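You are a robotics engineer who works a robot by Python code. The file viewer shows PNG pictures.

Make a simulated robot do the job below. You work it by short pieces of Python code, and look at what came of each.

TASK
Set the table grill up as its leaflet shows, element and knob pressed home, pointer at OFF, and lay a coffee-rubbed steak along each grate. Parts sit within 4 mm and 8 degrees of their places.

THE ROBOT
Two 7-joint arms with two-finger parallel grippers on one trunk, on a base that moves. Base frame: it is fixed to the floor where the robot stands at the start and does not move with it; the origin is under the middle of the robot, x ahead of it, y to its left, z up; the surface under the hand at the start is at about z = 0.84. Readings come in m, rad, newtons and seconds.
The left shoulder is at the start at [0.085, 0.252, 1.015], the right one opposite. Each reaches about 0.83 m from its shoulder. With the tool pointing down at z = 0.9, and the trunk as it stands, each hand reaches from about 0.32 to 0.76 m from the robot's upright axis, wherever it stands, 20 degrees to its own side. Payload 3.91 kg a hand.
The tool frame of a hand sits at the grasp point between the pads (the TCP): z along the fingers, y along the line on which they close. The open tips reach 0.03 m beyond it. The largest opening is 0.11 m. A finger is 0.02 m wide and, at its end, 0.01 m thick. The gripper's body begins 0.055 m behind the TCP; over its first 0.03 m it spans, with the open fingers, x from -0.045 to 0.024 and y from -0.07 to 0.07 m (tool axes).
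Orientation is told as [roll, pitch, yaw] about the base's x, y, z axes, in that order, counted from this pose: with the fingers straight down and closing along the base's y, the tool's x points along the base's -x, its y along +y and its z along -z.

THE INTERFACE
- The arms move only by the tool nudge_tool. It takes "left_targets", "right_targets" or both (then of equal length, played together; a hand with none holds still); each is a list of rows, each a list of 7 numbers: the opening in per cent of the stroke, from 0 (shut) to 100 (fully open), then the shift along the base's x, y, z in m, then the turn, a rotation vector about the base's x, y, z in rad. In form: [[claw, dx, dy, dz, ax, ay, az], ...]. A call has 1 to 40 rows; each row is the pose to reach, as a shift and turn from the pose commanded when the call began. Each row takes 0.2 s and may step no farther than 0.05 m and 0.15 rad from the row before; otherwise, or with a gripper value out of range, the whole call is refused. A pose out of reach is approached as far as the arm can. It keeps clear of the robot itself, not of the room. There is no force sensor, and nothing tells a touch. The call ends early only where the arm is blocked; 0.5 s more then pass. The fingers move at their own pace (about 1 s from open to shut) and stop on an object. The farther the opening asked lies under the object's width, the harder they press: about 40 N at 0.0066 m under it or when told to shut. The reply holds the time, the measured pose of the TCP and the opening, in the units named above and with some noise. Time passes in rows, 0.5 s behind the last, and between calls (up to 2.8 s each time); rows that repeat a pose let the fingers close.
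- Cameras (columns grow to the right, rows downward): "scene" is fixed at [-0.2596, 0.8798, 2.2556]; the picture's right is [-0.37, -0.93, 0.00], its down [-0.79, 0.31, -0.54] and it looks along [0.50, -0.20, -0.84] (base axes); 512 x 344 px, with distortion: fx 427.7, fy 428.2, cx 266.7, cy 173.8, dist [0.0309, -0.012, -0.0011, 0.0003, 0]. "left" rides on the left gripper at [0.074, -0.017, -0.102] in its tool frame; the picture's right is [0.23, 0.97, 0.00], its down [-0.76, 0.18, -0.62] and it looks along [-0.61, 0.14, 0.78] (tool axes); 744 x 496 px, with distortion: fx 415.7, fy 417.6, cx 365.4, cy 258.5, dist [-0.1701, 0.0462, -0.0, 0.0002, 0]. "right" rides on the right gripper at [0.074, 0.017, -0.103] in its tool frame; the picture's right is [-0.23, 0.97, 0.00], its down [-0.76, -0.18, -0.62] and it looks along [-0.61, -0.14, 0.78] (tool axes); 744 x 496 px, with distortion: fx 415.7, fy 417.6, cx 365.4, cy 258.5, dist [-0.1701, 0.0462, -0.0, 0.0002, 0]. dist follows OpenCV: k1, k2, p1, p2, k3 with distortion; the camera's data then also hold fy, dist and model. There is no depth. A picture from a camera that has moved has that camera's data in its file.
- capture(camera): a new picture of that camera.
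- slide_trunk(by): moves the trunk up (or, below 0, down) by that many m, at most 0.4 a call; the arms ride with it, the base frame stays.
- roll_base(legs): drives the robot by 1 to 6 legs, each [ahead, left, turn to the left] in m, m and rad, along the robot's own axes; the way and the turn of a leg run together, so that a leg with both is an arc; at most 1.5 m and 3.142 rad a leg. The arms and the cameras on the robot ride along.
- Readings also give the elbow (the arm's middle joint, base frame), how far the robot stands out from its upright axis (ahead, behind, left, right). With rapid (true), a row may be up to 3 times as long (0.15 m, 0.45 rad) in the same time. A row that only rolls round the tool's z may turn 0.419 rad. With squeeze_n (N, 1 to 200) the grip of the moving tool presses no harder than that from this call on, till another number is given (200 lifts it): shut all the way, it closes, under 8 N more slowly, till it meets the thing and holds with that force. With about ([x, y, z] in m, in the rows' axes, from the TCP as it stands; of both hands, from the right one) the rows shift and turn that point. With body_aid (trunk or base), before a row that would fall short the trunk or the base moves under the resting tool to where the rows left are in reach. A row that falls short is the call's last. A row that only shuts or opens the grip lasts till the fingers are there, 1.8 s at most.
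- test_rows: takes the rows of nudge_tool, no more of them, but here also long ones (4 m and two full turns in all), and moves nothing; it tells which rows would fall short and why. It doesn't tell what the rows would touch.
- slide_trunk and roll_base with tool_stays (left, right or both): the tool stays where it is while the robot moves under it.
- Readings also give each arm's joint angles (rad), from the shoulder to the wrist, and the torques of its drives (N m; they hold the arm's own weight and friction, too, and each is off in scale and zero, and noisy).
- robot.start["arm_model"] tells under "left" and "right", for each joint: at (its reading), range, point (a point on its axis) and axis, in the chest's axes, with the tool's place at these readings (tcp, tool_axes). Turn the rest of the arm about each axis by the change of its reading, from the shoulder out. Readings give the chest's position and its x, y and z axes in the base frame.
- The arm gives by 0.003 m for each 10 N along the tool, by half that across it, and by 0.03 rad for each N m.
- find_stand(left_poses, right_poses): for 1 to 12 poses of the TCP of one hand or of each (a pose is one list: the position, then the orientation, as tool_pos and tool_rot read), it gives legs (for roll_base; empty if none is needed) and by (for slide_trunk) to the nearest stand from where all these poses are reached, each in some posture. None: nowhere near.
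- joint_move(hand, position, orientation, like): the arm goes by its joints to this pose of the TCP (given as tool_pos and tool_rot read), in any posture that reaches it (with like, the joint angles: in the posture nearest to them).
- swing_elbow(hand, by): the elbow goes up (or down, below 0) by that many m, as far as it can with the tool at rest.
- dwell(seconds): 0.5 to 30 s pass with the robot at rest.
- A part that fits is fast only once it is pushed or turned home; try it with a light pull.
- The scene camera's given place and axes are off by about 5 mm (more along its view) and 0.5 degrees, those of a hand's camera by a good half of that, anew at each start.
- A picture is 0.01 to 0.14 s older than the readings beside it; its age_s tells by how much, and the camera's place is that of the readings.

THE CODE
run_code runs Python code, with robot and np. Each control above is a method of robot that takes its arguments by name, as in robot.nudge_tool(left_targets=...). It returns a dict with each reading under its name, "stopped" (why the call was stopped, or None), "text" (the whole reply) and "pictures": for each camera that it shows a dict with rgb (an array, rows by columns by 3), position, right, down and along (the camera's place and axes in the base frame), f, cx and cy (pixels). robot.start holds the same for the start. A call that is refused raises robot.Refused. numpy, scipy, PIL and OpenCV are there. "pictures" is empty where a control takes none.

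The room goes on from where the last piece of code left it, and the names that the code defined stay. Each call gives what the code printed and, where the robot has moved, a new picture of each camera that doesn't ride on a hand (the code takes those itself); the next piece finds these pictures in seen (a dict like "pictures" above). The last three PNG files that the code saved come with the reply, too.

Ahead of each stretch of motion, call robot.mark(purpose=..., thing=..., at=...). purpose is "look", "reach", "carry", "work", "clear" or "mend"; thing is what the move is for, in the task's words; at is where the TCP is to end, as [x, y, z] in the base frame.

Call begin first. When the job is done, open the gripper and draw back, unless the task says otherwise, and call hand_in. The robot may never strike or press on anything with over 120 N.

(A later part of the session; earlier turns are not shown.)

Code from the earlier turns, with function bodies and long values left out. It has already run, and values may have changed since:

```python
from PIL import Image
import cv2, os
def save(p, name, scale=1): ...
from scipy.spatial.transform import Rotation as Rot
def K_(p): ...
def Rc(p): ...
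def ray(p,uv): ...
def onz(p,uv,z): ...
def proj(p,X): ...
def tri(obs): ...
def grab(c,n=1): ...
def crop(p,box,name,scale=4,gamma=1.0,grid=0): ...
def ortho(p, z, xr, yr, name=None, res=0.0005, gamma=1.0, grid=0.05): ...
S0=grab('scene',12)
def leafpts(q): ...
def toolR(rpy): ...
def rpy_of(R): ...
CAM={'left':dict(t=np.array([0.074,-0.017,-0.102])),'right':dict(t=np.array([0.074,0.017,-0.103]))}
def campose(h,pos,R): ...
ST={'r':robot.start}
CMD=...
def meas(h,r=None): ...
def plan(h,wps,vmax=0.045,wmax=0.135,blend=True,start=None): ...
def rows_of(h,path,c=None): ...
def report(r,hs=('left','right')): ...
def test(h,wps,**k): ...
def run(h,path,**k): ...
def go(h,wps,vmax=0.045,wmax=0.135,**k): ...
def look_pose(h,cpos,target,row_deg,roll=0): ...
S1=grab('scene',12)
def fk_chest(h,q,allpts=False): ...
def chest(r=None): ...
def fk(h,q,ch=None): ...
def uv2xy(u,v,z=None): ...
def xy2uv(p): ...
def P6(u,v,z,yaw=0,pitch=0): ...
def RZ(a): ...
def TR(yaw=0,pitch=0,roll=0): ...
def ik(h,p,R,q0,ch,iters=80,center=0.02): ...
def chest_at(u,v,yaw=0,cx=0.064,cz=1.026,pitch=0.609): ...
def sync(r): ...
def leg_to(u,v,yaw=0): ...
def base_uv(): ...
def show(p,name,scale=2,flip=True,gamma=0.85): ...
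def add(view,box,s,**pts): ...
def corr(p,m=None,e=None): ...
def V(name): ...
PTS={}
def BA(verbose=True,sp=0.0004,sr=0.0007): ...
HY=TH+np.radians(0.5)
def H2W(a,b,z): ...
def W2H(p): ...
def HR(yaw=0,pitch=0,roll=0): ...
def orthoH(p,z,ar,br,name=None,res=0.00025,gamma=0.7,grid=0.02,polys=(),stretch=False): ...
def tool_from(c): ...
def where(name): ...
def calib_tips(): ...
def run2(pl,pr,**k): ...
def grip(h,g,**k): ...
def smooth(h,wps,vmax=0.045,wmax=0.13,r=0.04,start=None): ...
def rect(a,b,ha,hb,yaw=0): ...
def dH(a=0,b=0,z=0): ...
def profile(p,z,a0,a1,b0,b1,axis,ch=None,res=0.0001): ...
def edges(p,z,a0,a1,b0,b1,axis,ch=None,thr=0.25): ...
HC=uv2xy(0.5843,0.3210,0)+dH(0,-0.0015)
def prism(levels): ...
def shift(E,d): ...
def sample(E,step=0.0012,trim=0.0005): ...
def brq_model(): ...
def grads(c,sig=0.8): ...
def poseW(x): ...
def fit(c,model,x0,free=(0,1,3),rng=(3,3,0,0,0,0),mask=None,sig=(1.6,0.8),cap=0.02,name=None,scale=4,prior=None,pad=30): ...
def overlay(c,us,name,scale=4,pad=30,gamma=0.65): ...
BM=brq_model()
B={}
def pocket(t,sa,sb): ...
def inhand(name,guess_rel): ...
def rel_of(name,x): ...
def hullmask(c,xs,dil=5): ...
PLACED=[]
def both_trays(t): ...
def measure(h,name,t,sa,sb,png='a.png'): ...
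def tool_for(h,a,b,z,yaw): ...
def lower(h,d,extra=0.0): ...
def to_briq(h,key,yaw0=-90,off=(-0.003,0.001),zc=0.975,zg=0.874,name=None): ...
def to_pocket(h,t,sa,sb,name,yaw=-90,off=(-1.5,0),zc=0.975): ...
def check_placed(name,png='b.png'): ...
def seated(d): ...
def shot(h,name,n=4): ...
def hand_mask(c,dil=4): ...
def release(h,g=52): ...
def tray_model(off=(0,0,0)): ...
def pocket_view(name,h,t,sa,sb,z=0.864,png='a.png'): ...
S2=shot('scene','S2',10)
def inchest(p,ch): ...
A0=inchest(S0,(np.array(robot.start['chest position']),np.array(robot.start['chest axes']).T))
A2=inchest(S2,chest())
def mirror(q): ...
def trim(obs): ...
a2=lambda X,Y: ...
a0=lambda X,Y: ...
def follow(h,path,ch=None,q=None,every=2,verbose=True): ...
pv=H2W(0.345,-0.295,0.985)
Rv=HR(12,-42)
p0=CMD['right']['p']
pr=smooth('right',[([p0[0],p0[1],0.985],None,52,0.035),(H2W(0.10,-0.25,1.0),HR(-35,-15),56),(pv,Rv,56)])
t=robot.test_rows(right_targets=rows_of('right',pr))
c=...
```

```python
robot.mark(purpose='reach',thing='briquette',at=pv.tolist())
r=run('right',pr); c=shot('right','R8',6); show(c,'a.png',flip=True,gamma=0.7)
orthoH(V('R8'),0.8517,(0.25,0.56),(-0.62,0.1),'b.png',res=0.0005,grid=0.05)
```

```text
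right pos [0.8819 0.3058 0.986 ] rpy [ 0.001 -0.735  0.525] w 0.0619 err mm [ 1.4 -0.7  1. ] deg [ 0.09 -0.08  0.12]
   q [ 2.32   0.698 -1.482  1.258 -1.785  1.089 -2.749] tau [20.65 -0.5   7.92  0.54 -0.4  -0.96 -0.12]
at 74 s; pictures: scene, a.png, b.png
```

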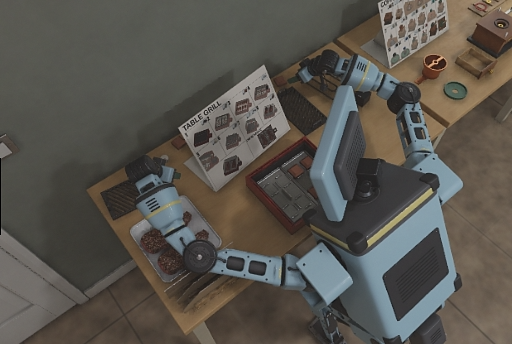

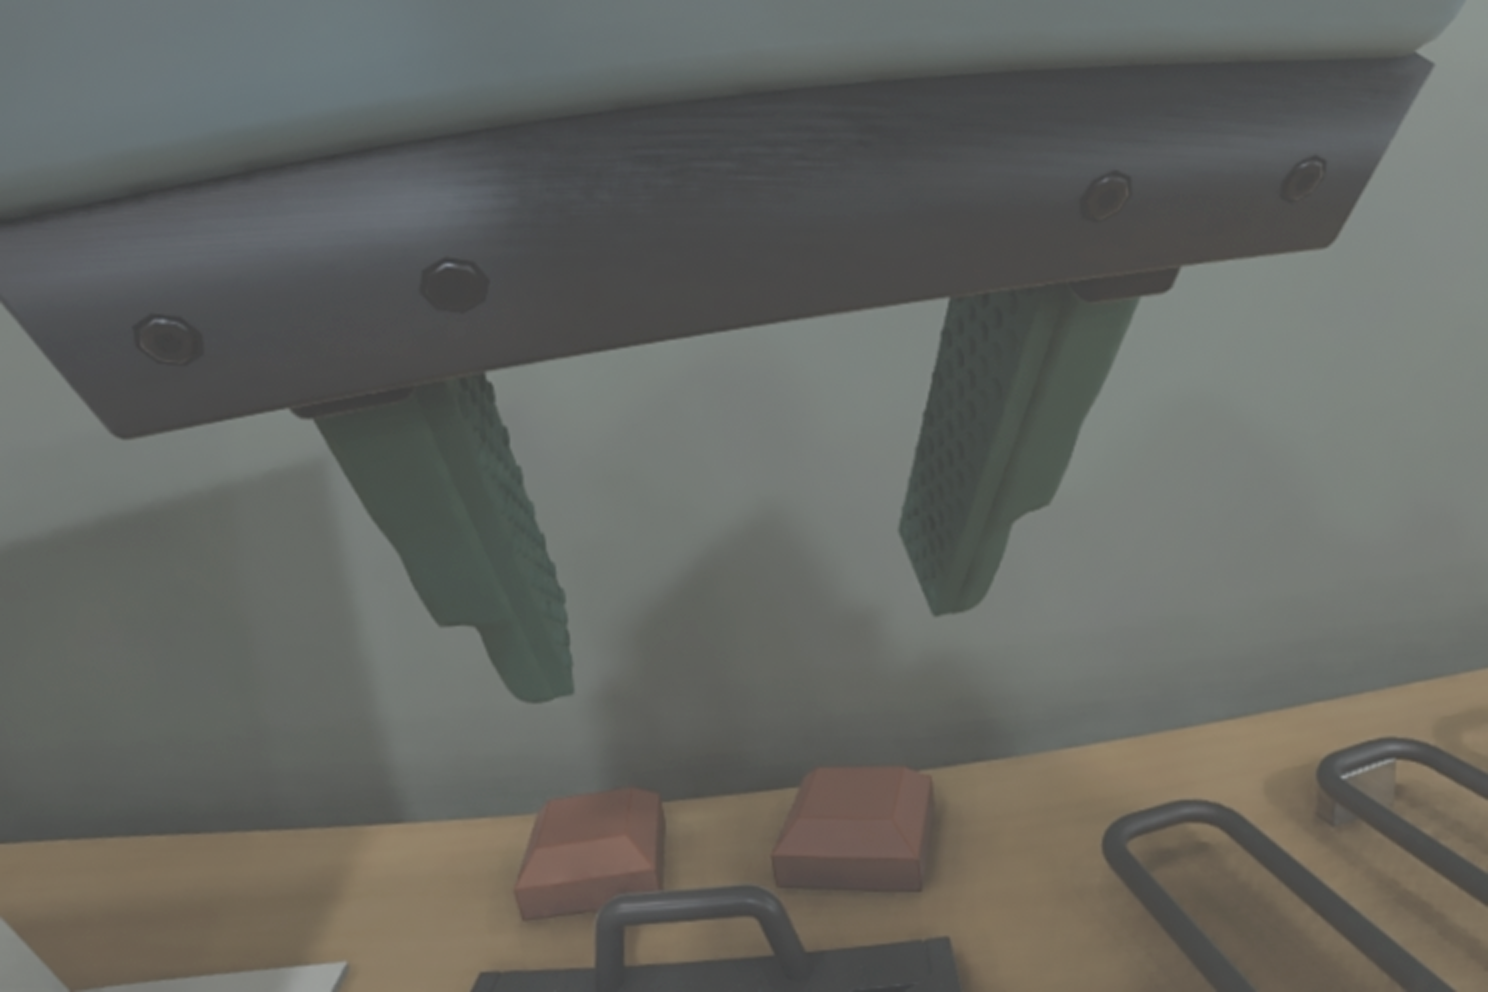

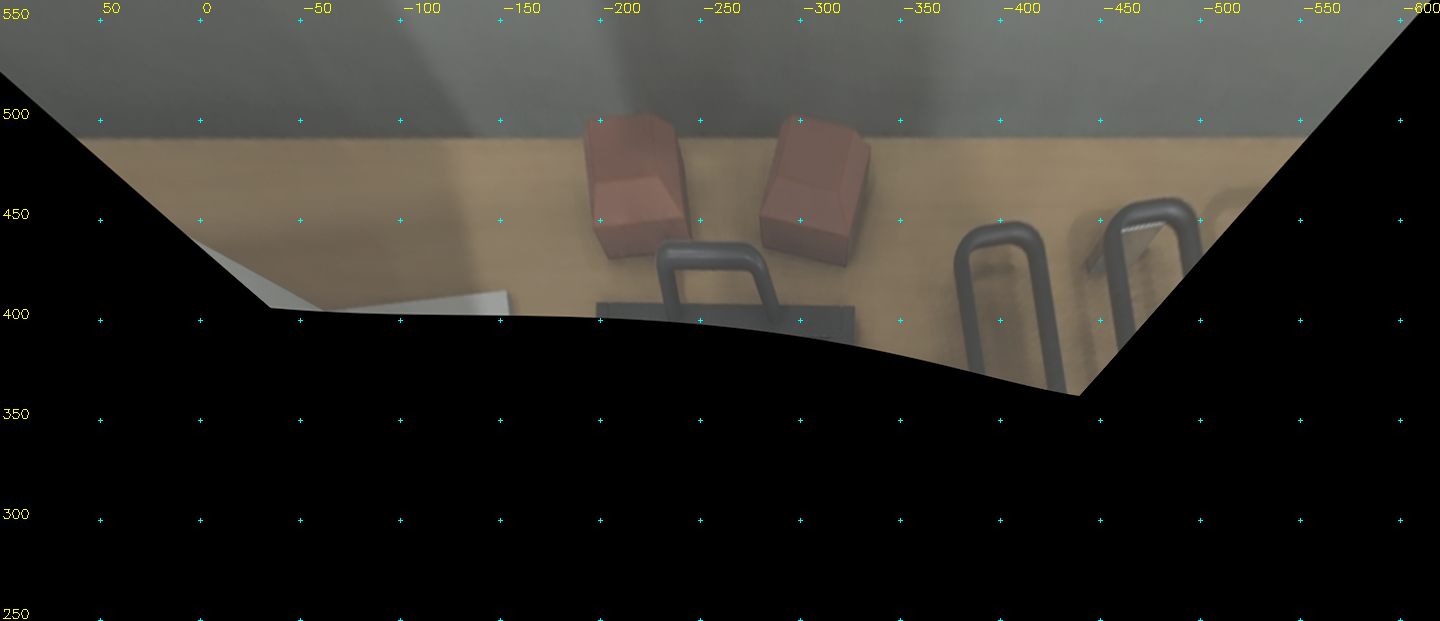

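```python
us=[]
for k,v,x0 in (('B7','R8',(465,-305,840,-13)),('B8','R8',(465,-222,840,6))):
    B[k]=fit(V(v),BM,x0,rng=(5,5,0,3,0,0)); print(k,B[k],round(fit.score,2)); us.append(fit.uv)
overlay(V('R8'),us,'a.png',5); us=[]
for k,v,x0 in (('B5','L6',(467,234,842,5)),('B6','L6',(469,158,842,-8))):
    B[k]=fit(V(v),BM,x0,rng=(6,6,0,3,0,0)); print(k,B[k],round(fit.score,2)); us.append(fit.uv)
overlay(V('L6'),us,'b.png',6)
fl=lambda X,Y:(743.5-X/2+.25-.5,495.5-Y/2+.25-.5)
c=V('L6')
for nm,XY in dict(plate_rear_left=(703,743),gusset_foot=(833,675),gusset_front=(1083,810)).items(): print(nm,np.round(W2H(onz(c,fl(*XY),0.845)),3))
print('plate rear right',np.round(W2H(onz(V('R8'),fl(345,963),0.844)),3))
# gusset plane through its foot line; board plane from the fit
g0=onz(c,fl(833,675),0.845); g1=onz(c,fl(1083,810),0.845); n=np.cross(g1-g0,[0,0,1.]); n/=np.linalg.norm(n)
for XY in ((900,545),(940,478),(983,400)):
    d=ray(c,fl(*XY))[0]; t=n@(g0-c['position'])/(n@d); print('gusset edge',np.round(W2H(c['position']+d*t),3))
e0=onz(c,fl(703,743),0.845); e1=onz(c,fl(1097,990),0.845); n=np.cross(e1-e0,[0,0,1.]); n/=np.linalg.norm(n)
for XY in ((1137,990),(1043,612),(972,357)):
    d=ray(c,fl(*XY))[0]; t=n@(e0-c['position'])/(n@d); print('board left edge',np.round(W2H(c['position']+d*t),3))
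for q3 in (0.035,0.2,0.3,0.5,0.7):
    t,R,pts,_=fk_chest('left',[2,0.5,-1.5,q3,1.5,-1.5,0],True); print(q3,np.linalg.norm(pts[5]-pts[1]))
```

```text
B7 [ 469.0735 -307.1947  840.      -13.6545    0.        0.    ] 0.7
B8 [ 471.2851 -216.4803  840.        6.999     0.        0.    ] 0.77
B5 [470.8014 233.58   842.       5.7916   0.       0.    ] 0.85
B6 [472.2739 153.354  842.      -6.8575   0.       0.    ] 0.9
plate_rear_left [0.377 0.276 0.845]
gusset_foot [0.376 0.192 0.845]
gusset_front [0.246 0.178 0.845]
plate rear right [ 0.423 -0.145  0.844]
gusset edge [0.356 0.189 0.926]
gusset edge [0.344 0.188 0.962]
gusset edge [0.333 0.187 0.999]
board left edge [0.191 0.254 0.854]
board left edge [0.258 0.262 0.967]
board left edge [0.297 0.267 1.033]
0.035 0.6409524514080533
0.2 0.6428027650392414
0.3 0.6417990102872824
0.5 0.6349931793375405
0.7 0.6218532193081125
at 74 s; pictures: a.png, b.png
```

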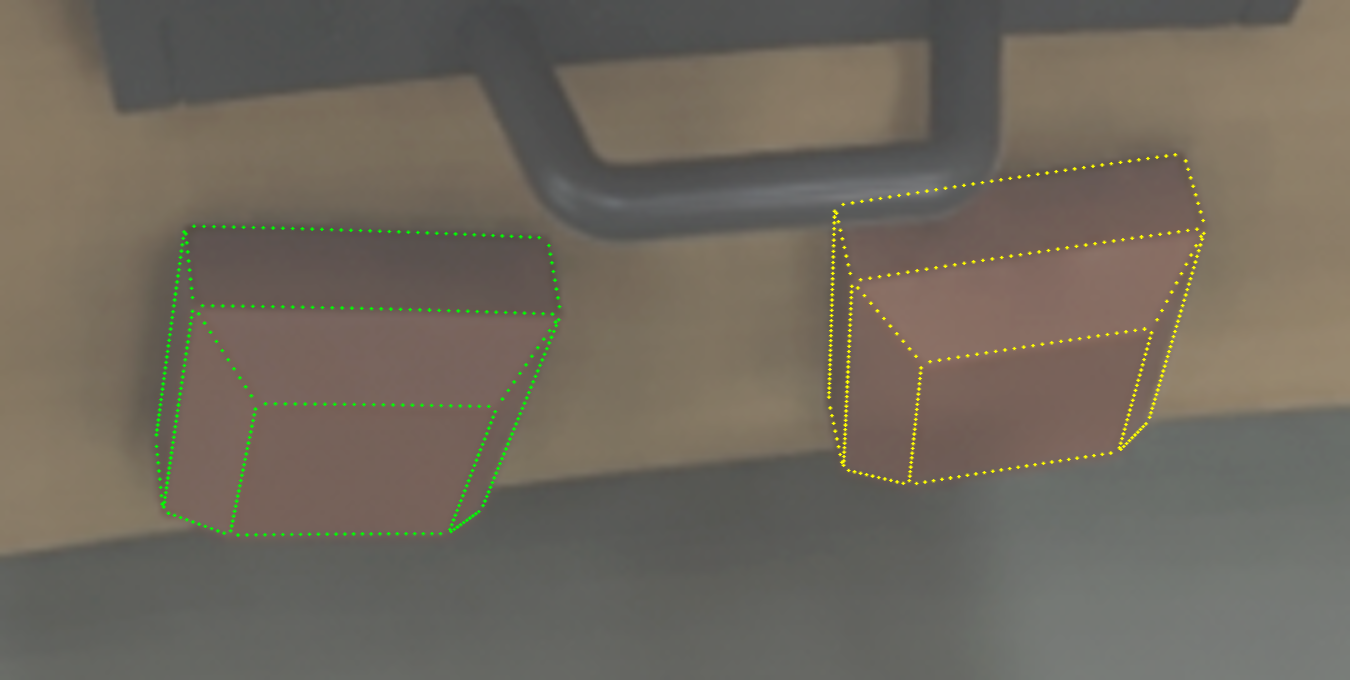

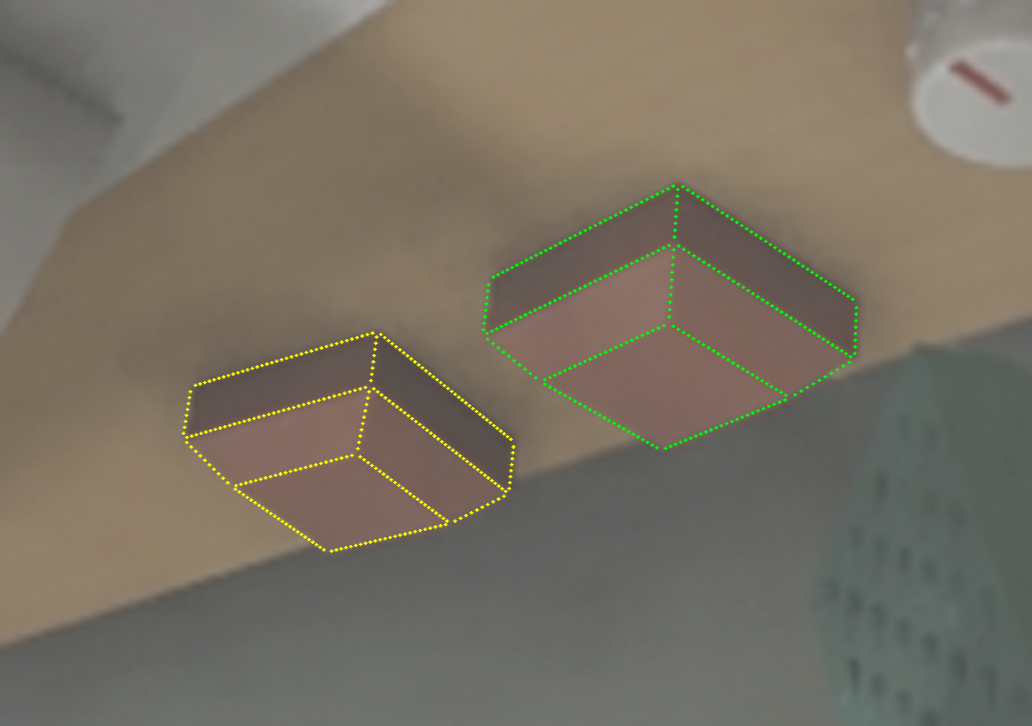

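```python
from scipy.spatial import cKDTree
def quad(p0,p1,p3,step=0.005,tri_=False):
    p0,p1,p3=map(np.array,(p0,p1,p3)); n=max(2,int(np.linalg.norm(p1-p0)/step)+1); m=max(2,int(np.linalg.norm(p3-p0)/step)+1)
    s,t=np.meshgrid(np.linspace(0,1,n),np.linspace(0,1,m)); s=s.ravel(); t=t.ravel()
    if tri_: k=s+t<=1.001; s,t=s[k],t[k]
    return p0+np.outer(s,p1-p0)+np.outer(t,p3-p0)
def boxpts(lo,hi,step=0.005,R=None,c=None):
    (x0,y0,z0),(x1,y1,z1)=lo,hi
    P=np.vstack([quad((x0,y0,z),(x1,y0,z),(x0,y1,z),step) for z in (z0,z1)]+[quad((x0,y,z0),(x1,y,z0),(x0,y,z1),step) for y in (y0,y1)]+[quad((x,y0,z0),(x,y1,z0),(x,y0,z1),step) for x in (x0,x1)])
    if R is not None: P=P@R.T
    return P+(0 if c is None else np.array(c))
rz=lambda d:RZ(np.radians(d))
ENV={}
ENV['leaflet']=np.vstack([quad((0.187,0.254,0.846),(0.233,-0.167,0.846),(0.340,0.272,1.106)),quad((0.191,0.254,0.844),(0.237,-0.167,0.844),(0.377,0.276,0.844),0.01),
   quad((0.195,0.172,0.845),(0.376,0.192,0.845),(0.316,0.185,1.05),tri_=True),quad((0.224,-0.085,0.845),(0.405,-0.064,0.845),(0.345,-0.071,1.05),tri_=True)])
ENV['housing']=np.vstack([boxpts((0.115,-0.148,0.84),(0.136,0.148,0.916)),boxpts((-0.136,-0.148,0.84),(-0.115,0.148,0.916)),boxpts((-0.136,0.127,0.84),(0.136,0.148,0.916)),boxpts((-0.136,-0.148,0.84),(0.136,-0.127,0.916)),boxpts((-0.035,-0.213,0.84),(0.035,-0.148,0.884))])
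ENV['tabs']=np.vstack([boxpts((-0.026,b-0.002,0.86),(0.026,b+0.002,0.888),0.003) for b in (0.062,-0.064)])
ENV['knob']=boxpts((0.415,0.311,0.84),(0.445,0.341,0.863))
def grate_pts(a,b,yaw): return np.vstack([boxpts((-0.122,-0.065,0.84),(0.122,0.065,0.851),0.01,rz(yaw),(a,b,0))]+[boxpts((s*0.112-0.004,-0.028,0.85),(s*0.112+0.004,0.028,0.876),0.004,rz(yaw),(a,b,0)) for s in (1,-1)])
ENV['grateL']=grate_pts(0.378,0.475,83); ENV['grateR']=grate_pts(0.285,-0.26,0)
ENV['steaks']=boxpts((0,0.345,0.84),(0.26,0.585,0.875),0.01)
ENV['shields']=boxpts((-0.125,0.335,0.84),(-0.025,0.61,0.935),0.01)
ENV['element']=np.vstack([boxpts((0.13,-0.54,0.84),(0.19,-0.475,0.90)),boxpts((0.21,-0.6,0.84),(0.46,-0.38,0.87),0.01)])
def env_tree(skip=()):
    ks=[k for k in ENV if k not in skip]; P=np.vstack([ENV[k] for k in ks]); lab=np.concatenate([[k]*len(ENV[k]) for k in ks]); return cKDTree(P),lab
WALL=0.538
def grip_pts(h,op=0.06):
    sy=-1 if h=='left' else 1; P=[boxpts((-0.045,-0.07,-0.085),(0.024,0.07,-0.055),0.012),boxpts((-0.047,-0.073,-0.125),(0.03,0.073,-0.085),0.012)]
    M=CAM[h]['R']; P.append(boxpts((-0.022,-0.022,-0.026),(0.022,0.022,0.001),0.011,M.T,(0.074,sy*0.017,-0.102)))
    F=[]
    for s in (1,-1):
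        F.append(boxpts((-0.01,0,0.004),(0.01,0.0105,0.030),0.006)*[1,s,1]+[0,s*op/2,0]); F.append(boxpts((-0.011,0,-0.055),(0.011,0.017,0.004),0.006)*[1,s,1]+[0,s*op/2,0])
    return np.vstack(P),np.vstack(F)
def arm_spheres(h,q,ch):
    t,R,pts,axs=fk(h,q,ch); w=pts[5]; u=w-pts[4]; u/=np.linalg.norm(u); S=[]
    S+=[(w+axs[5]*s,0.038) for s in (-0.02,0.02)]+[(t-R[:,2]*0.145,0.042)]
    S+=[(w-u*d,r) for d,r in ((0.045,0.042),(0.10,0.067),(0.135,0.062),(0.18,0.046),(0.24,0.042))]
    S+=[(pts[3]+axs[3]*s,0.05) for s in (-0.02,0.02)]
    S+=[(pts[1]+(pts[3]-pts[1])*s,r) for s,r in ((0,0.085),(0.3,0.05),(0.5,0.048),(0.7,0.048))]
    return np.array([s[0] for s in S]),np.array([s[1] for s in S]),t,R
def toH(P): return (np.array(P)-HC)@RZ(HY)
def clear(h,q,ch,tree,op=0.06,GP={}):
    C,rr,t,R=arm_spheres(h,q,ch); key=(h,round(op,3))
    if key not in GP: GP[key]=grip_pts(h,op)
    G,F=GP[key]; out={}
    for nm,P,rad in (('arm',toH(C),rr),('body',toH(G@R.T+t),0),('fing',toH(F@R.T+t),0)):
        d,i=tree[0].query(P); d=d-rad; k=np.argmin(d); best=(d[k],tree[1][i[k]])
        dw=np.min(WALL-P[:,0]-rad)
        if dw<best[0]: best=(dw,'wall')
        if nm!='fing':
            over=(P[:,0]>-0.17-(rad if nm=='arm' else 0)); 
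            if over.any():
                dt=np.min((P[:,2]-rad)[over])-0.84
                if dt<best[0]: best=(dt,'table')
        out[nm]=(round(float(best[0])*1000),str(best[1]))
    c,Cx=ch; L=np.vstack([(C[:8]-c)@Cx,((G@R.T+t)-c)@Cx]); rad=np.r_[rr[:8],np.zeros(len(G))]
    def bd(lo,hi): return np.min(np.linalg.norm(np.maximum(np.maximum(np.array(lo)-L,L-np.array(hi)),0),axis=1)-rad)
    out['self']=round(1000*min(bd((-0.15,-0.165,-0.26),(0.11,0.165,0.135)),bd((0.0,-0.14,0.14),(0.07,0.14,0.37))))
    return out
S3=shot('scene','S3',8); sc=5; im=cv2.resize(((S3['rgb'][30:290,110:460]/255.)**0.7*255).astype(np.uint8),None,fx=sc,fy=sc,interpolation=cv2.INTER_CUBIC)
# scene camera offset from the housing's back right corner
dpx=np.array([270+175/5-.5,70+333/5-.5])-proj(S3,PTS['RBR']); print(dpx)
px=lambda P:((proj(S3,P)+dpx-[110,30]+.5)*sc)
for h in ('left','right'):
    C,rr,t,R=arm_spheres(h,np.array(ST['r'][h+'_joint angles']),chest())
    for c_,r_ in zip(C,rr): cv2.circle(im,tuple(px(c_).astype(int)),int(sc*428*r_/((c_-S3['position'])@S3['along'])),(0,255,0),1,cv2.LINE_AA)
    for p in px(np.vstack(grip_pts(h))@R.T+t): cv2.circle(im,tuple(p.astype(int)),1,(255,255,0),-1)
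for k in ('leaflet','grateL','grateR','shields','knob'):
    for p in px(ENV[k][::7]@RZ(HY).T+HC): cv2.circle(im,tuple(p.astype(int)),1,(0,255,255),-1)
Image.fromarray(im).save('a.png')
```

```text
[ 4.0827 -1.6701]
at 74 s; pictures: a.png
```

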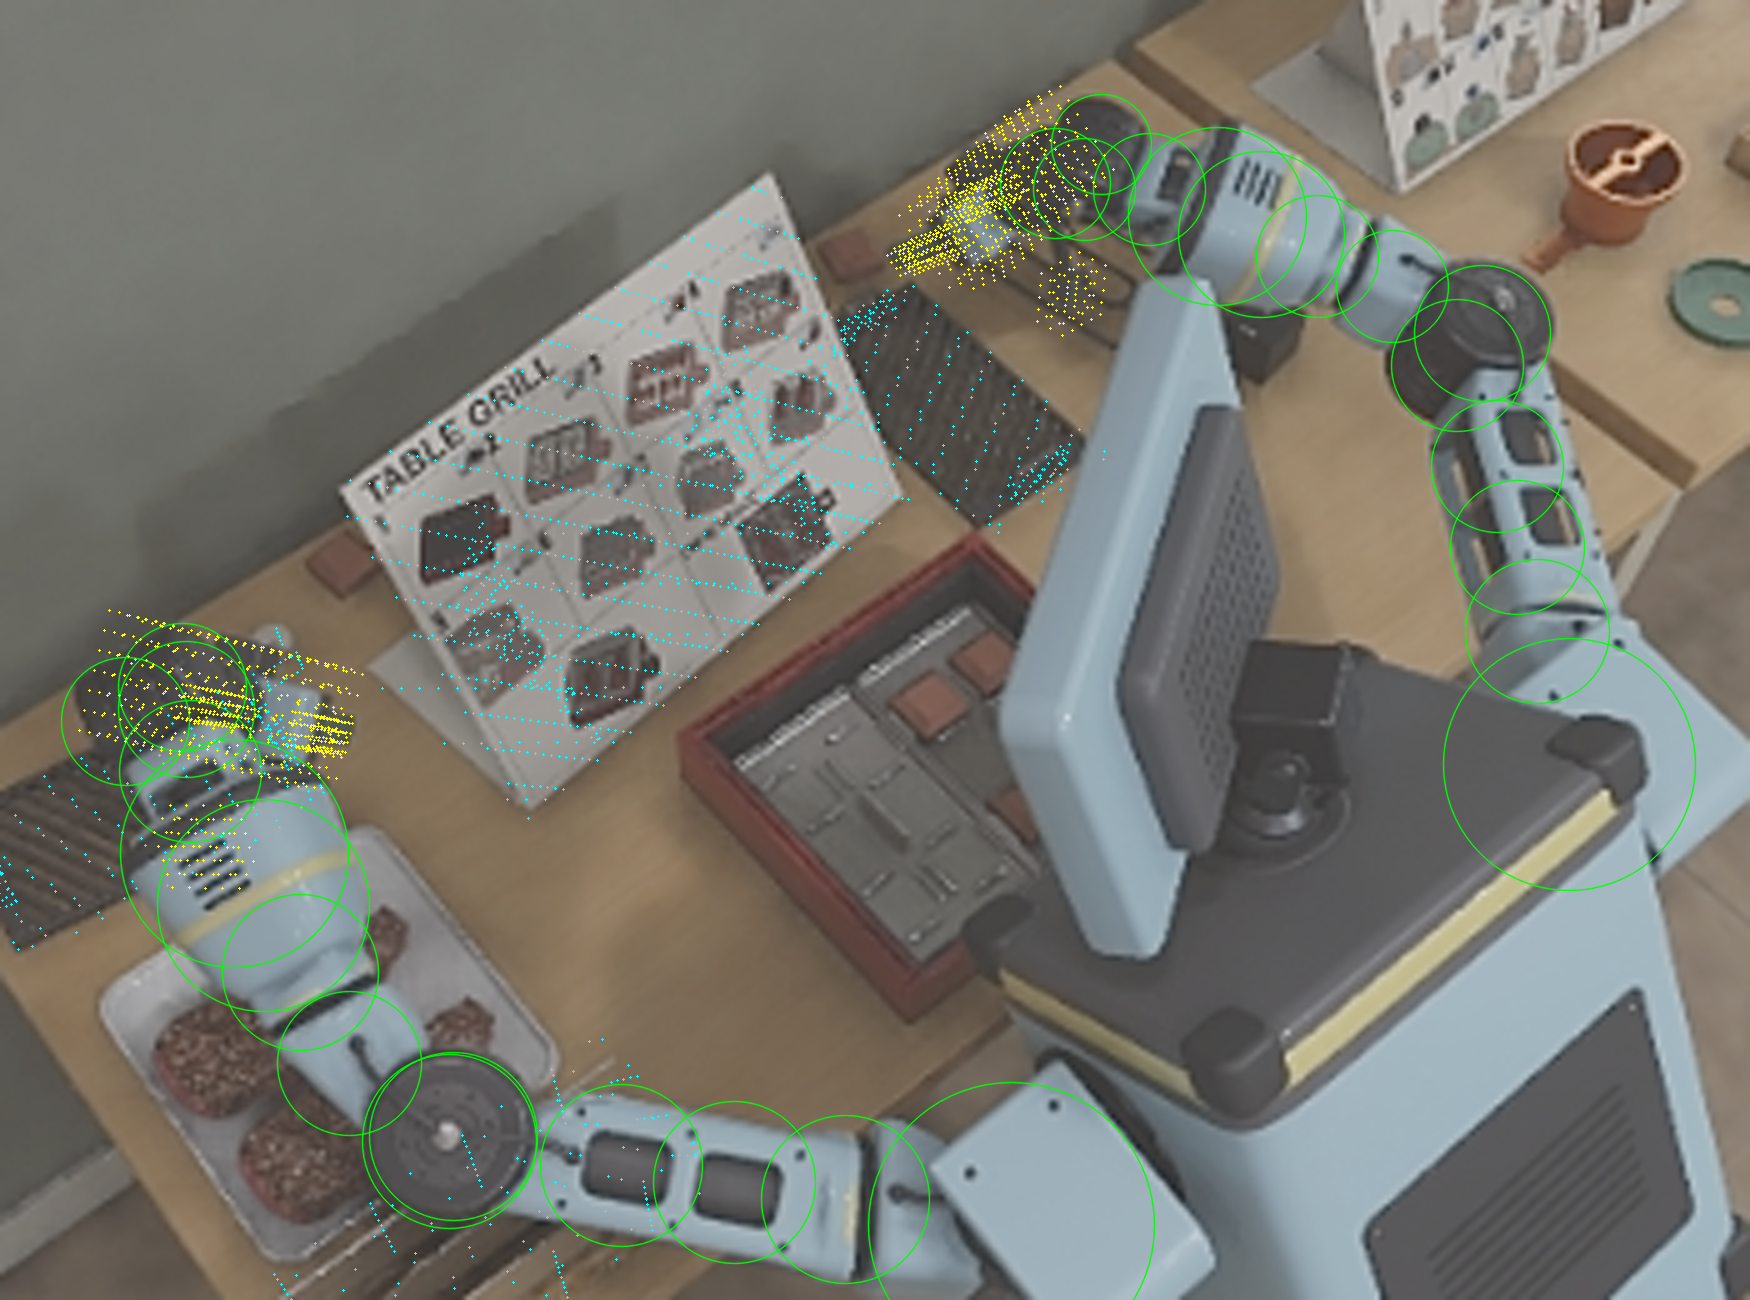

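```python
c=V('L4'); tp,tR=tool_from(c); o=tR.T@(c['position']-tp)
for nm,uv in dict(plateA=(152/2,572/2),plateB=(1288/2,745/2),plateA_rear=(20/2,765/2),plateB_rear=(1385/2,922/2),blueA=(40/2,785/2),blueB=(1375/2,938/2)).items():
    d=tR.T@ray(c,uv)[0]; print(nm,[np.round((o+d*(x-o[0])/d[0])*1000,1) for x in (0.015,0.02,0.024)])
d=tR.T@ray(V('L2'),(15,302))[0]
c=V('L2'); tp,tR=tool_from(c); d=tR.T@ray(c,(15,302))[0]; print('open carriage',[np.round((o+d*(x-o[0])/d[0])*1000,1) for x in (0.012,0.015)])
crop(S0,(400,55,475,125),'a.png',14,0.7)
crop(S1,(400,55,475,125),'b.png',14,0.7)
```

```text
plateA [array([ 15. , -59.6, -48.7]), array([ 20. , -56.1, -53. ]), array([ 24. , -53.4, -56.6])]
plateB [array([ 15. ,  65.1, -47.8]), array([ 20. ,  58.2, -52.2]), array([ 24. ,  52.7, -55.8])]
plateA_rear [array([ 15. , -59.1, -70.3]), array([ 20. , -55.7, -72.9]), array([ 24. , -52.9, -75. ])]
plateB_rear [array([ 15.,  65., -70.]), array([ 20. ,  58.1, -72.6]), array([ 24. ,  52.6, -74.7])]
blueA [array([ 15. , -56.7, -71.6]), array([ 20. , -53.5, -74.1]), array([ 24. , -50.9, -76.1])]
blueB [array([ 15. ,  62.3, -71.7]), array([ 20. ,  55.7, -74.2]), array([ 24. ,  50.4, -76.2])]
open carriage [array([ 12. , -70.4, -52.9]), array([ 15. , -67.9, -55.2])]
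at 74 s; pictures: a.png, b.png
```

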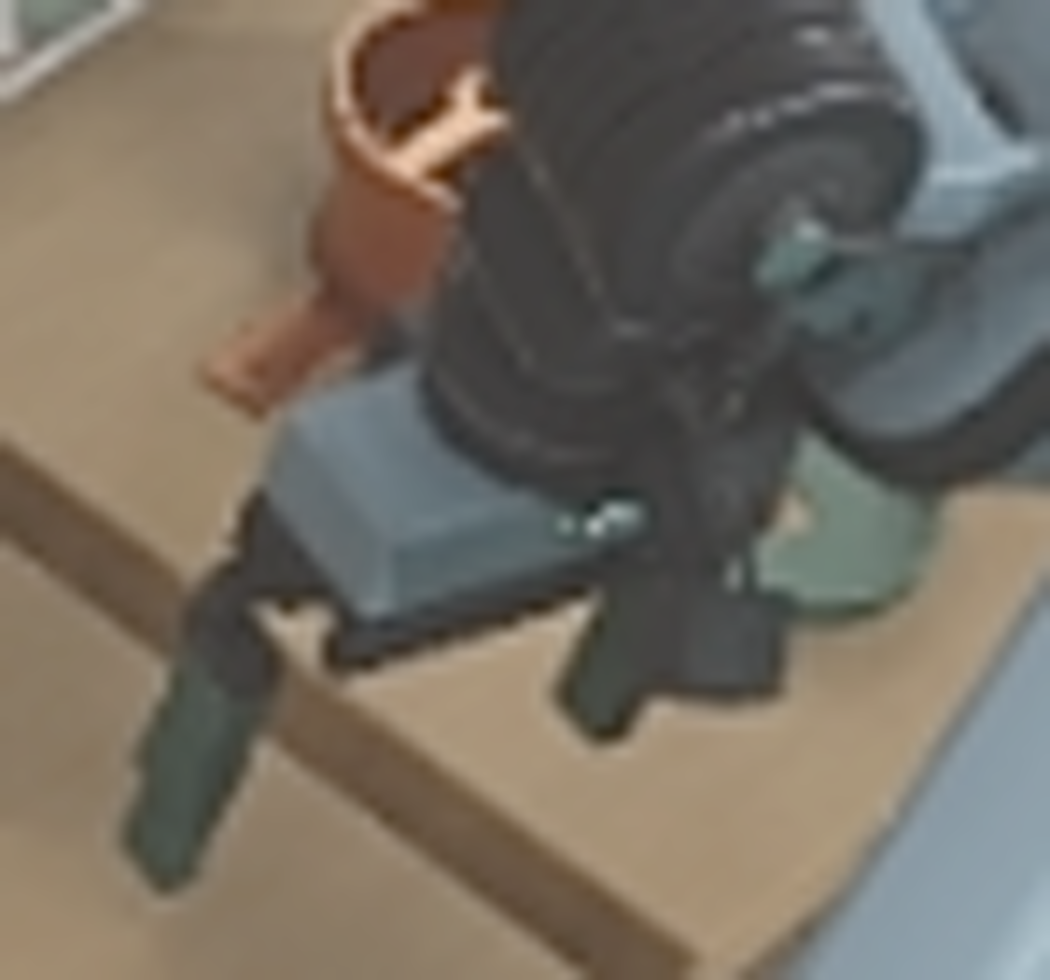

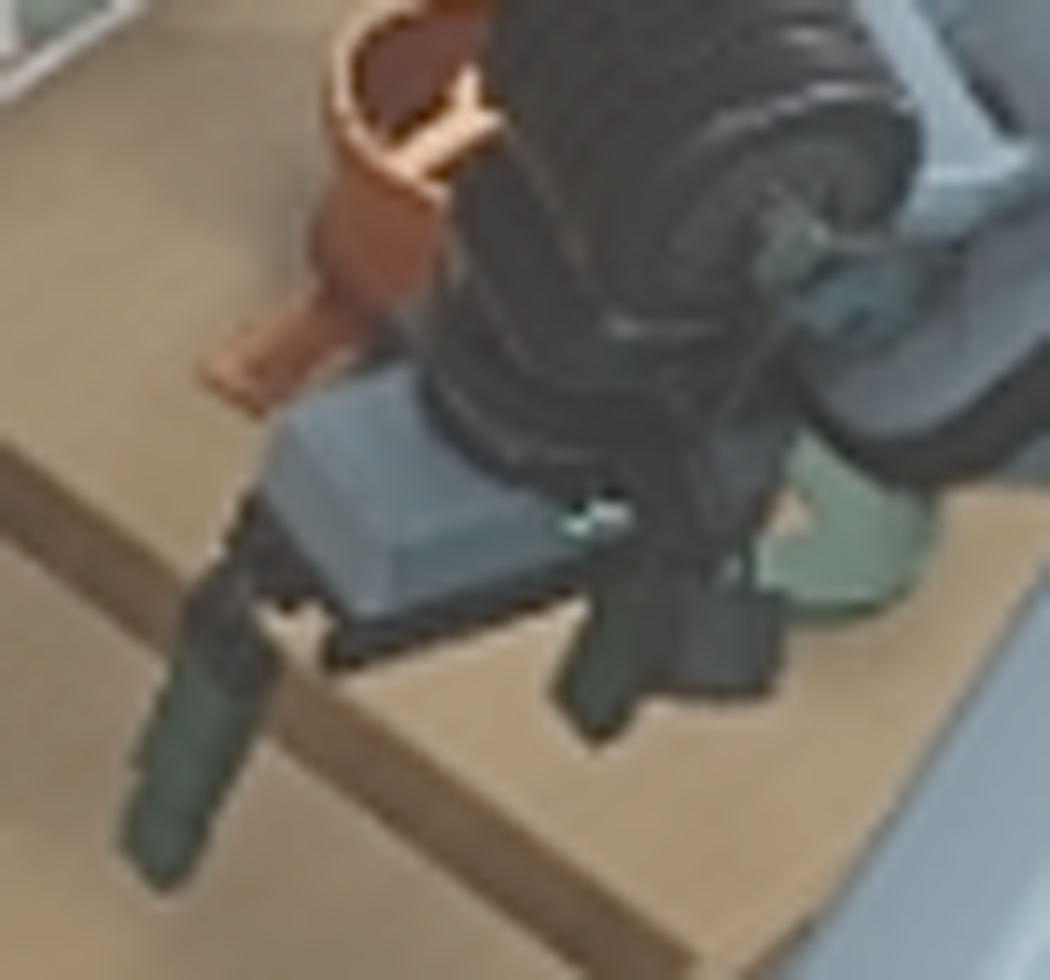

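```python
def grip_pts(h,op=0.06):
    sy=-1 if h=='left' else 1; P=[boxpts((-0.045,-0.055,-0.085),(0.024,0.055,-0.055),0.011),boxpts((-0.045,-0.055,-0.115),(0.026,0.055,-0.085),0.011)]
    M=CAM[h]['R']; P.append(boxpts((-0.02,-0.02,-0.028),(0.02,0.02,0.001),0.01,M.T,(0.074,sy*0.017,-0.102)))
    F=[]
    for s in (1,-1):
        F.append(boxpts((-0.01,0,0.004),(0.01,0.0105,0.030),0.006)*[1,s,1]+[0,s*op/2,0]); F.append(boxpts((-0.011,0,-0.055),(0.011,0.016,0.004),0.006)*[1,s,1]+[0,s*op/2,0])
    return np.vstack(P),np.vstack(F)
clear.__defaults__[-1].clear()
def chestH(a,b,hd):
    Rb=RZ(HY+np.radians(hd)); return H2W(a,b,0)+Rb@np.array([0.0685,0.002,1.026]), Rb@Rot.from_euler('y',0.609).as_matrix()
def torso_gap(a,hd): return -0.170-(a+0.045*np.cos(np.radians(hd))+0.165*abs(np.sin(np.radians(hd))))
def tip_pose(a,b,ztip,yaw,lean):
    """lowest fingertip corner at ztip; lean>0: camera underneath"""
    R=HR(yaw,-lean); l=np.radians(abs(lean))
    tipc=H2W(a,b,ztip+0.0095*np.sin(l)); return tipc-R[:,2]*0.03,R
import time
TREE=env_tree(); qL=np.array(ST['r']['left_joint angles']); qR=np.array(ST['r']['right_joint angles'])
t0=time.time(); res=[]
for hd in (0,-15,-30,-45):
  a=-0.170-0.035-0.045*np.cos(np.radians(hd))-0.165*abs(np.sin(np.radians(hd)))
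  for b in (-0.1,0.0,0.1,0.2,0.3,0.4):
    ch=chestH(a,b,hd); sh=ch[0]+ch[1]@np.array([0.02,0.252,0])
    for key,psis in (('B5',(6,15)),('B6',(-7,5,15))):
      for lean in (20,30,40,50):
        for psi in psis:
            x=B[key]; p,R=tip_pose(x[0]/1000,x[1]/1000,0.845,-90+psi,lean); w=p-R[:,2]*0.19; dist=np.linalg.norm(w-sh)
            if dist>0.632: continue
            q,err,m,pts=ik('left',p,R,qL,ch,iters=22)
            if err>0.002: continue
            cl=clear('left',q,ch,TREE); res.append((hd,round(a,3),b,key,lean,psi,round(dist,3),round(m,2),cl))
print(time.time()-t0,len(res))
for r_ in res:
    cl=r_[-1]
    if cl['arm'][0]>5 and cl['body'][0]>0: print(r_)
```

```text
t64(0.583), np.float64(0.74), {'arm': (17, 'leaflet'), 'body': (18, 'wall'), 'fing': (23, 'wall'), 'self': 342})
(-15, np.float64(-0.291), 0.0, 'B6', 50, 5, np.float64(0.609), np.float64(0.62), {'arm': (26, 'steaks'), 'body': (1, 'knob'), 'fing': (21, 'wall'), 'self': 346})
(-15, np.float64(-0.291), 0.0, 'B6', 50, 15, np.float64(0.58), np.float64(0.83), {'arm': (14, 'shields'), 'body': (2, 'knob'), 'fing': (25, 'wall'), 'self': 353})
(-30, np.float64(-0.326), 0.0, 'B5', 20, 6, np.float64(0.605), np.float64(0.42), {'arm': (15, 'leaflet'), 'body': (11, 'wall'), 'fing': (21, 'wall'), 'self': 394})
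(-30, np.float64(-0.326), 0.0, 'B5', 20, 15, np.float64(0.593), np.float64(0.48), {'arm': (14, 'leaflet'), 'body': (11, 'wall'), 'fing': (22, 'wall'), 'self': 396})
(-30, np.float64(-0.326), 0.0, 'B5', 30, 6, np.float64(0.609), np.float64(0.46), {'arm': (18, 'housing'), 'body': (13, 'wall'), 'fing': (22, 'wall'), 'self': 402})
(-30, np.float64(-0.326), 0.0, 'B5', 30, 15, np.float64(0.592), np.float64(0.57), {'arm': (18, 'housing'), 'body': (15, 'wall'), 'fing': (24, 'wall'), 'self': 406})
(-30, np.float64(-0.326), 0.0, 'B5', 40, 6, np.float64(0.614), np.float64(0.48), {'arm': (18, 'housing'), 'body': (15, 'wall'), 'fing': (22, 'wall'), 'self': 409})
(-30, np.float64(-0.326), 0.0, 'B5', 40, 15, np.float64(0.592), np.float64(0.65), {'arm': (18, 'housing'), 'body': (13, 'grateL'), 'fing': (25, 'wall'), 'self': 414})
(-30, np.float64(-0.326), 0.0, 'B5', 50, 6, np.float64(0.621), np.float64(0.49), {'arm': (18, 'housing'), 'body': (10, 'grateL'), 'fing': (23, 'wall'), 'self': 413})
(-30, np.float64(-0.326), 0.0, 'B5', 50, 15, np.float64(0.595), np.float64(0.56), {'arm': (18, 'housing'), 'body': (3, 'grateL'), 'fing': (26, 'wall'), 'self': 420})
(-30, np.float64(-0.326), 0.0, 'B6', 40, 5, np.float64(0.597), np.float64(0.59), {'arm': (17, 'leaflet'), 'body': (13, 'wall'), 'fing': (21, 'wall'), 'self': 394})
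(-30, np.float64(-0.326), 0.0, 'B6', 40, 15, np.float64(0.573), np.float64(0.76), {'arm': (12, 'leaflet'), 'body': (18, 'wall'), 'fing': (23, 'wall'), 'self': 398})
(-30, np.float64(-0.326), 0.0, 'B6', 50, 5, np.float64(0.601), np.float64(0.63), {'arm': (18, 'housing'), 'body': (1, 'knob'), 'fing': (21, 'wall'), 'self': 401})
(-30, np.float64(-0.326), 0.0, 'B6', 50, 15, np.float64(0.572), np.float64(0.65), {'arm': (18, 'housing'), 'body': (2, 'knob'), 'fing': (25, 'wall'), 'self': 405})
(-30, np.float64(-0.326), 0.1, 'B5', 20, 6, np.float64(0.591), np.float64(0.48), {'arm': (13, 'shields'), 'body': (11, 'wall'), 'fing': (21, 'wall'), 'self': 370})
(-30, np.float64(-0.326), 0.1, 'B5', 20, 15, np.float64(0.579), np.float64(0.54), {'arm': (13, 'shields'), 'body': (11, 'wall'), 'fing': (22, 'wall'), 'self': 371})
(-30, np.float64(-0.326), 0.1, 'B5', 30, 6, np.float64(0.589), np.float64(0.56), {'arm': (13, 'shields'), 'body': (13, 'wall'), 'fing': (22, 'wall'), 'self': 381})
(-30, np.float64(-0.326), 0.1, 'B5', 30, 15, np.float64(0.572), np.float64(0.66), {'arm': (13, 'shields'), 'body': (15, 'wall'), 'fing': (24, 'wall'), 'self': 383})
(-30, np.float64(-0.326), 0.1, 'B5', 40, 6, np.float64(0.59), np.float64(0.64), {'arm': (13, 'shields'), 'body': (15, 'wall'), 'fing': (22, 'wall'), 'self': 391})
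(-30, np.float64(-0.326), 0.1, 'B5', 40, 15, np.float64(0.568), np.float64(0.78), {'arm': (13, 'shields'), 'body': (13, 'grateL'), 'fing': (25, 'wall'), 'self': 393})
(-30, np.float64(-0.326), 0.1, 'B5', 50, 6, np.float64(0.593), np.float64(0.66), {'arm': (13, 'shields'), 'body': (10, 'grateL'), 'fing': (23, 'wall'), 'self': 398})
(-30, np.float64(-0.326), 0.1, 'B5', 50, 15, np.float64(0.566), np.float64(0.68), {'arm': (13, 'shields'), 'body': (3, 'grateL'), 'fing': (26, 'wall'), 'self': 401})
(-30, np.float64(-0.326), 0.1, 'B6', 30, 5, np.float64(0.589), np.float64(0.61), {'arm': (13, 'shields'), 'body': (11, 'wall'), 'fing': (20, 'wall'), 'self': 359})
(-30, np.float64(-0.326), 0.1, 'B6', 30, 15, np.float64(0.571), np.float64(0.7), {'arm': (11, 'leaflet'), 'body': (14, 'wall'), 'fing': (22, 'wall'), 'self': 361})
(-30, np.float64(-0.326), 0.1, 'B6', 40, 5, np.float64(0.586), np.float64(0.7), {'arm': (13, 'shields'), 'body': (13, 'wall'), 'fing': (21, 'wall'), 'self': 370})
(-30, np.float64(-0.326), 0.1, 'B6', 40, 15, np.float64(0.562), np.float64(0.84), {'arm': (13, 'shields'), 'body': (18, 'wall'), 'fing': (23, 'wall'), 'self': 373})
(-30, np.float64(-0.326), 0.1, 'B6', 50, 5, np.float64(0.586), np.float64(0.75), {'arm': (13, 'shields'), 'body': (1, 'knob'), 'fing': (21, 'wall'), 'self': 380})
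(-30, np.float64(-0.326), 0.1, 'B6', 50, 15, np.float64(0.556), np.float64(0.81), {'arm': (13, 'shields'), 'body': (2, 'knob'), 'fing': (25, 'wall'), 'self': 382})
(-45, np.float64(-0.353), 0.0, 'B5', 30, 6, np.float64(0.616), np.float64(0.43), {'arm': (14, 'housing'), 'body': (13, 'wall'), 'fing': (22, 'wall'), 'self': 444})
(-45, np.float64(-0.353), 0.0, 'B5', 30, 15, np.float64(0.599), np.float64(0.55), {'arm': (14, 'housing'), 'body': (15, 'wall'), 'fing': (24, 'wall'), 'self': 444})
(-45, np.float64(-0.353), 0.0, 'B5', 40, 6, np.float64(0.624), np.float64(0.44), {'arm': (14, 'housing'), 'body': (15, 'wall'), 'fing': (22, 'wall'), 'self': 447})
(-45, np.float64(-0.353), 0.0, 'B5', 40, 15, np.float64(0.603), np.float64(0.6), {'arm': (14, 'housing'), 'body': (13, 'grateL'), 'fing': (25, 'wall'), 'self': 447})
(-45, np.float64(-0.353), 0.0, 'B5', 50, 15, np.float64(0.608), np.float64(0.33), {'arm': (14, 'housing'), 'body': (3, 'grateL'), 'fing': (26, 'wall'), 'self': 449})
(-45, np.float64(-0.353), 0.0, 'B6', 50, 5, np.float64(0.606), np.float64(0.39), {'arm': (14, 'housing'), 'body': (1, 'knob'), 'fing': (21, 'wall'), 'self': 442})
(-45, np.float64(-0.353), 0.0, 'B6', 50, 15, np.float64(0.577), np.float64(0.39), {'arm': (14, 'housing'), 'body': (2, 'knob'), 'fing': (25, 'wall'), 'self': 440})
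(-45, np.float64(-0.353), 0.1, 'B5', 20, 6, np.float64(0.585), np.float64(0.47), {'arm': (29, 'wall'), 'body': (11, 'wall'), 'fing': (21, 'wall'), 'self': 424})
(-45, np.float64(-0.353), 0.1, 'B5', 20, 15, np.float64(0.573), np.float64(0.53), {'arm': (27, 'leaflet'), 'body': (11, 'wall'), 'fing': (22, 'wall'), 'self': 424})
(-45, np.float64(-0.353), 0.1, 'B5', 30, 6, np.float64(0.587), np.float64(0.56), {'arm': (34, 'wall'), 'body': (13, 'wall'), 'fing': (22, 'wall'), 'self': 431})
(-45, np.float64(-0.353), 0.1, 'B5', 30, 15, np.float64(0.57), np.float64(0.67), {'arm': (37, 'housing'), 'body': (15, 'wall'), 'fing': (24, 'wall'), 'self': 431})
(-45, np.float64(-0.353), 0.1, 'B5', 40, 6, np.float64(0.591), np.float64(0.64), {'arm': (37, 'housing'), 'body': (15, 'wall'), 'fing': (22, 'wall'), 'self': 436})
(-45, np.float64(-0.353), 0.1, 'B5', 40, 15, np.float64(0.568), np.float64(0.68), {'arm': (37, 'housing'), 'body': (13, 'grateL'), 'fing': (25, 'wall'), 'self': 435})
(-45, np.float64(-0.353), 0.1, 'B5', 50, 6, np.float64(0.596), np.float64(0.39), {'arm': (37, 'housing'), 'body': (10, 'grateL'), 'fing': (23, 'wall'), 'self': 440})
(-45, np.float64(-0.353), 0.1, 'B5', 50, 15, np.float64(0.57), np.float64(0.41), {'arm': (37, 'housing'), 'body': (3, 'grateL'), 'fing': (26, 'wall'), 'self': 438})
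(-45, np.float64(-0.353), 0.1, 'B6', 30, 5, np.float64(0.579), np.float64(0.61), {'arm': (11, 'leaflet'), 'body': (11, 'wall'), 'fing': (20, 'wall'), 'self': 415})
(-45, np.float64(-0.353), 0.1, 'B6', 40, 5, np.float64(0.579), np.float64(0.72), {'arm': (32, 'leaflet'), 'body': (13, 'wall'), 'fing': (21, 'wall'), 'self': 422})
(-45, np.float64(-0.353), 0.1, 'B6', 40, 15, np.float64(0.554), np.float64(0.79), {'arm': (23, 'leaflet'), 'body': (18, 'wall'), 'fing': (23, 'wall'), 'self': 422})
(-45, np.float64(-0.353), 0.1, 'B6', 50, 5, np.float64(0.581), np.float64(0.49), {'arm': (35, 'wall'), 'body': (1, 'knob'), 'fing': (21, 'wall'), 'self': 427})
(-45, np.float64(-0.353), 0.1, 'B6', 50, 15, np.float64(0.551), np.float64(0.53), {'arm': (37, 'housing'), 'body': (2, 'knob'), 'fing': (25, 'wall'), 'self': 426})
at 74 s; pictures: none, as the robot has not moved
```

```python
crop(V('L2'),(530,0,744,170),'a.png',7,0.6,grid=20)
crop(S0,(150,225,260,325),'b.png',12,0.7,grid=10)
crop(V('L0'),(700,30,744,100),'c.png',10,0.7,grid=10)
```

```text
at 74 s; pictures: a.png, b.png, c.png
```

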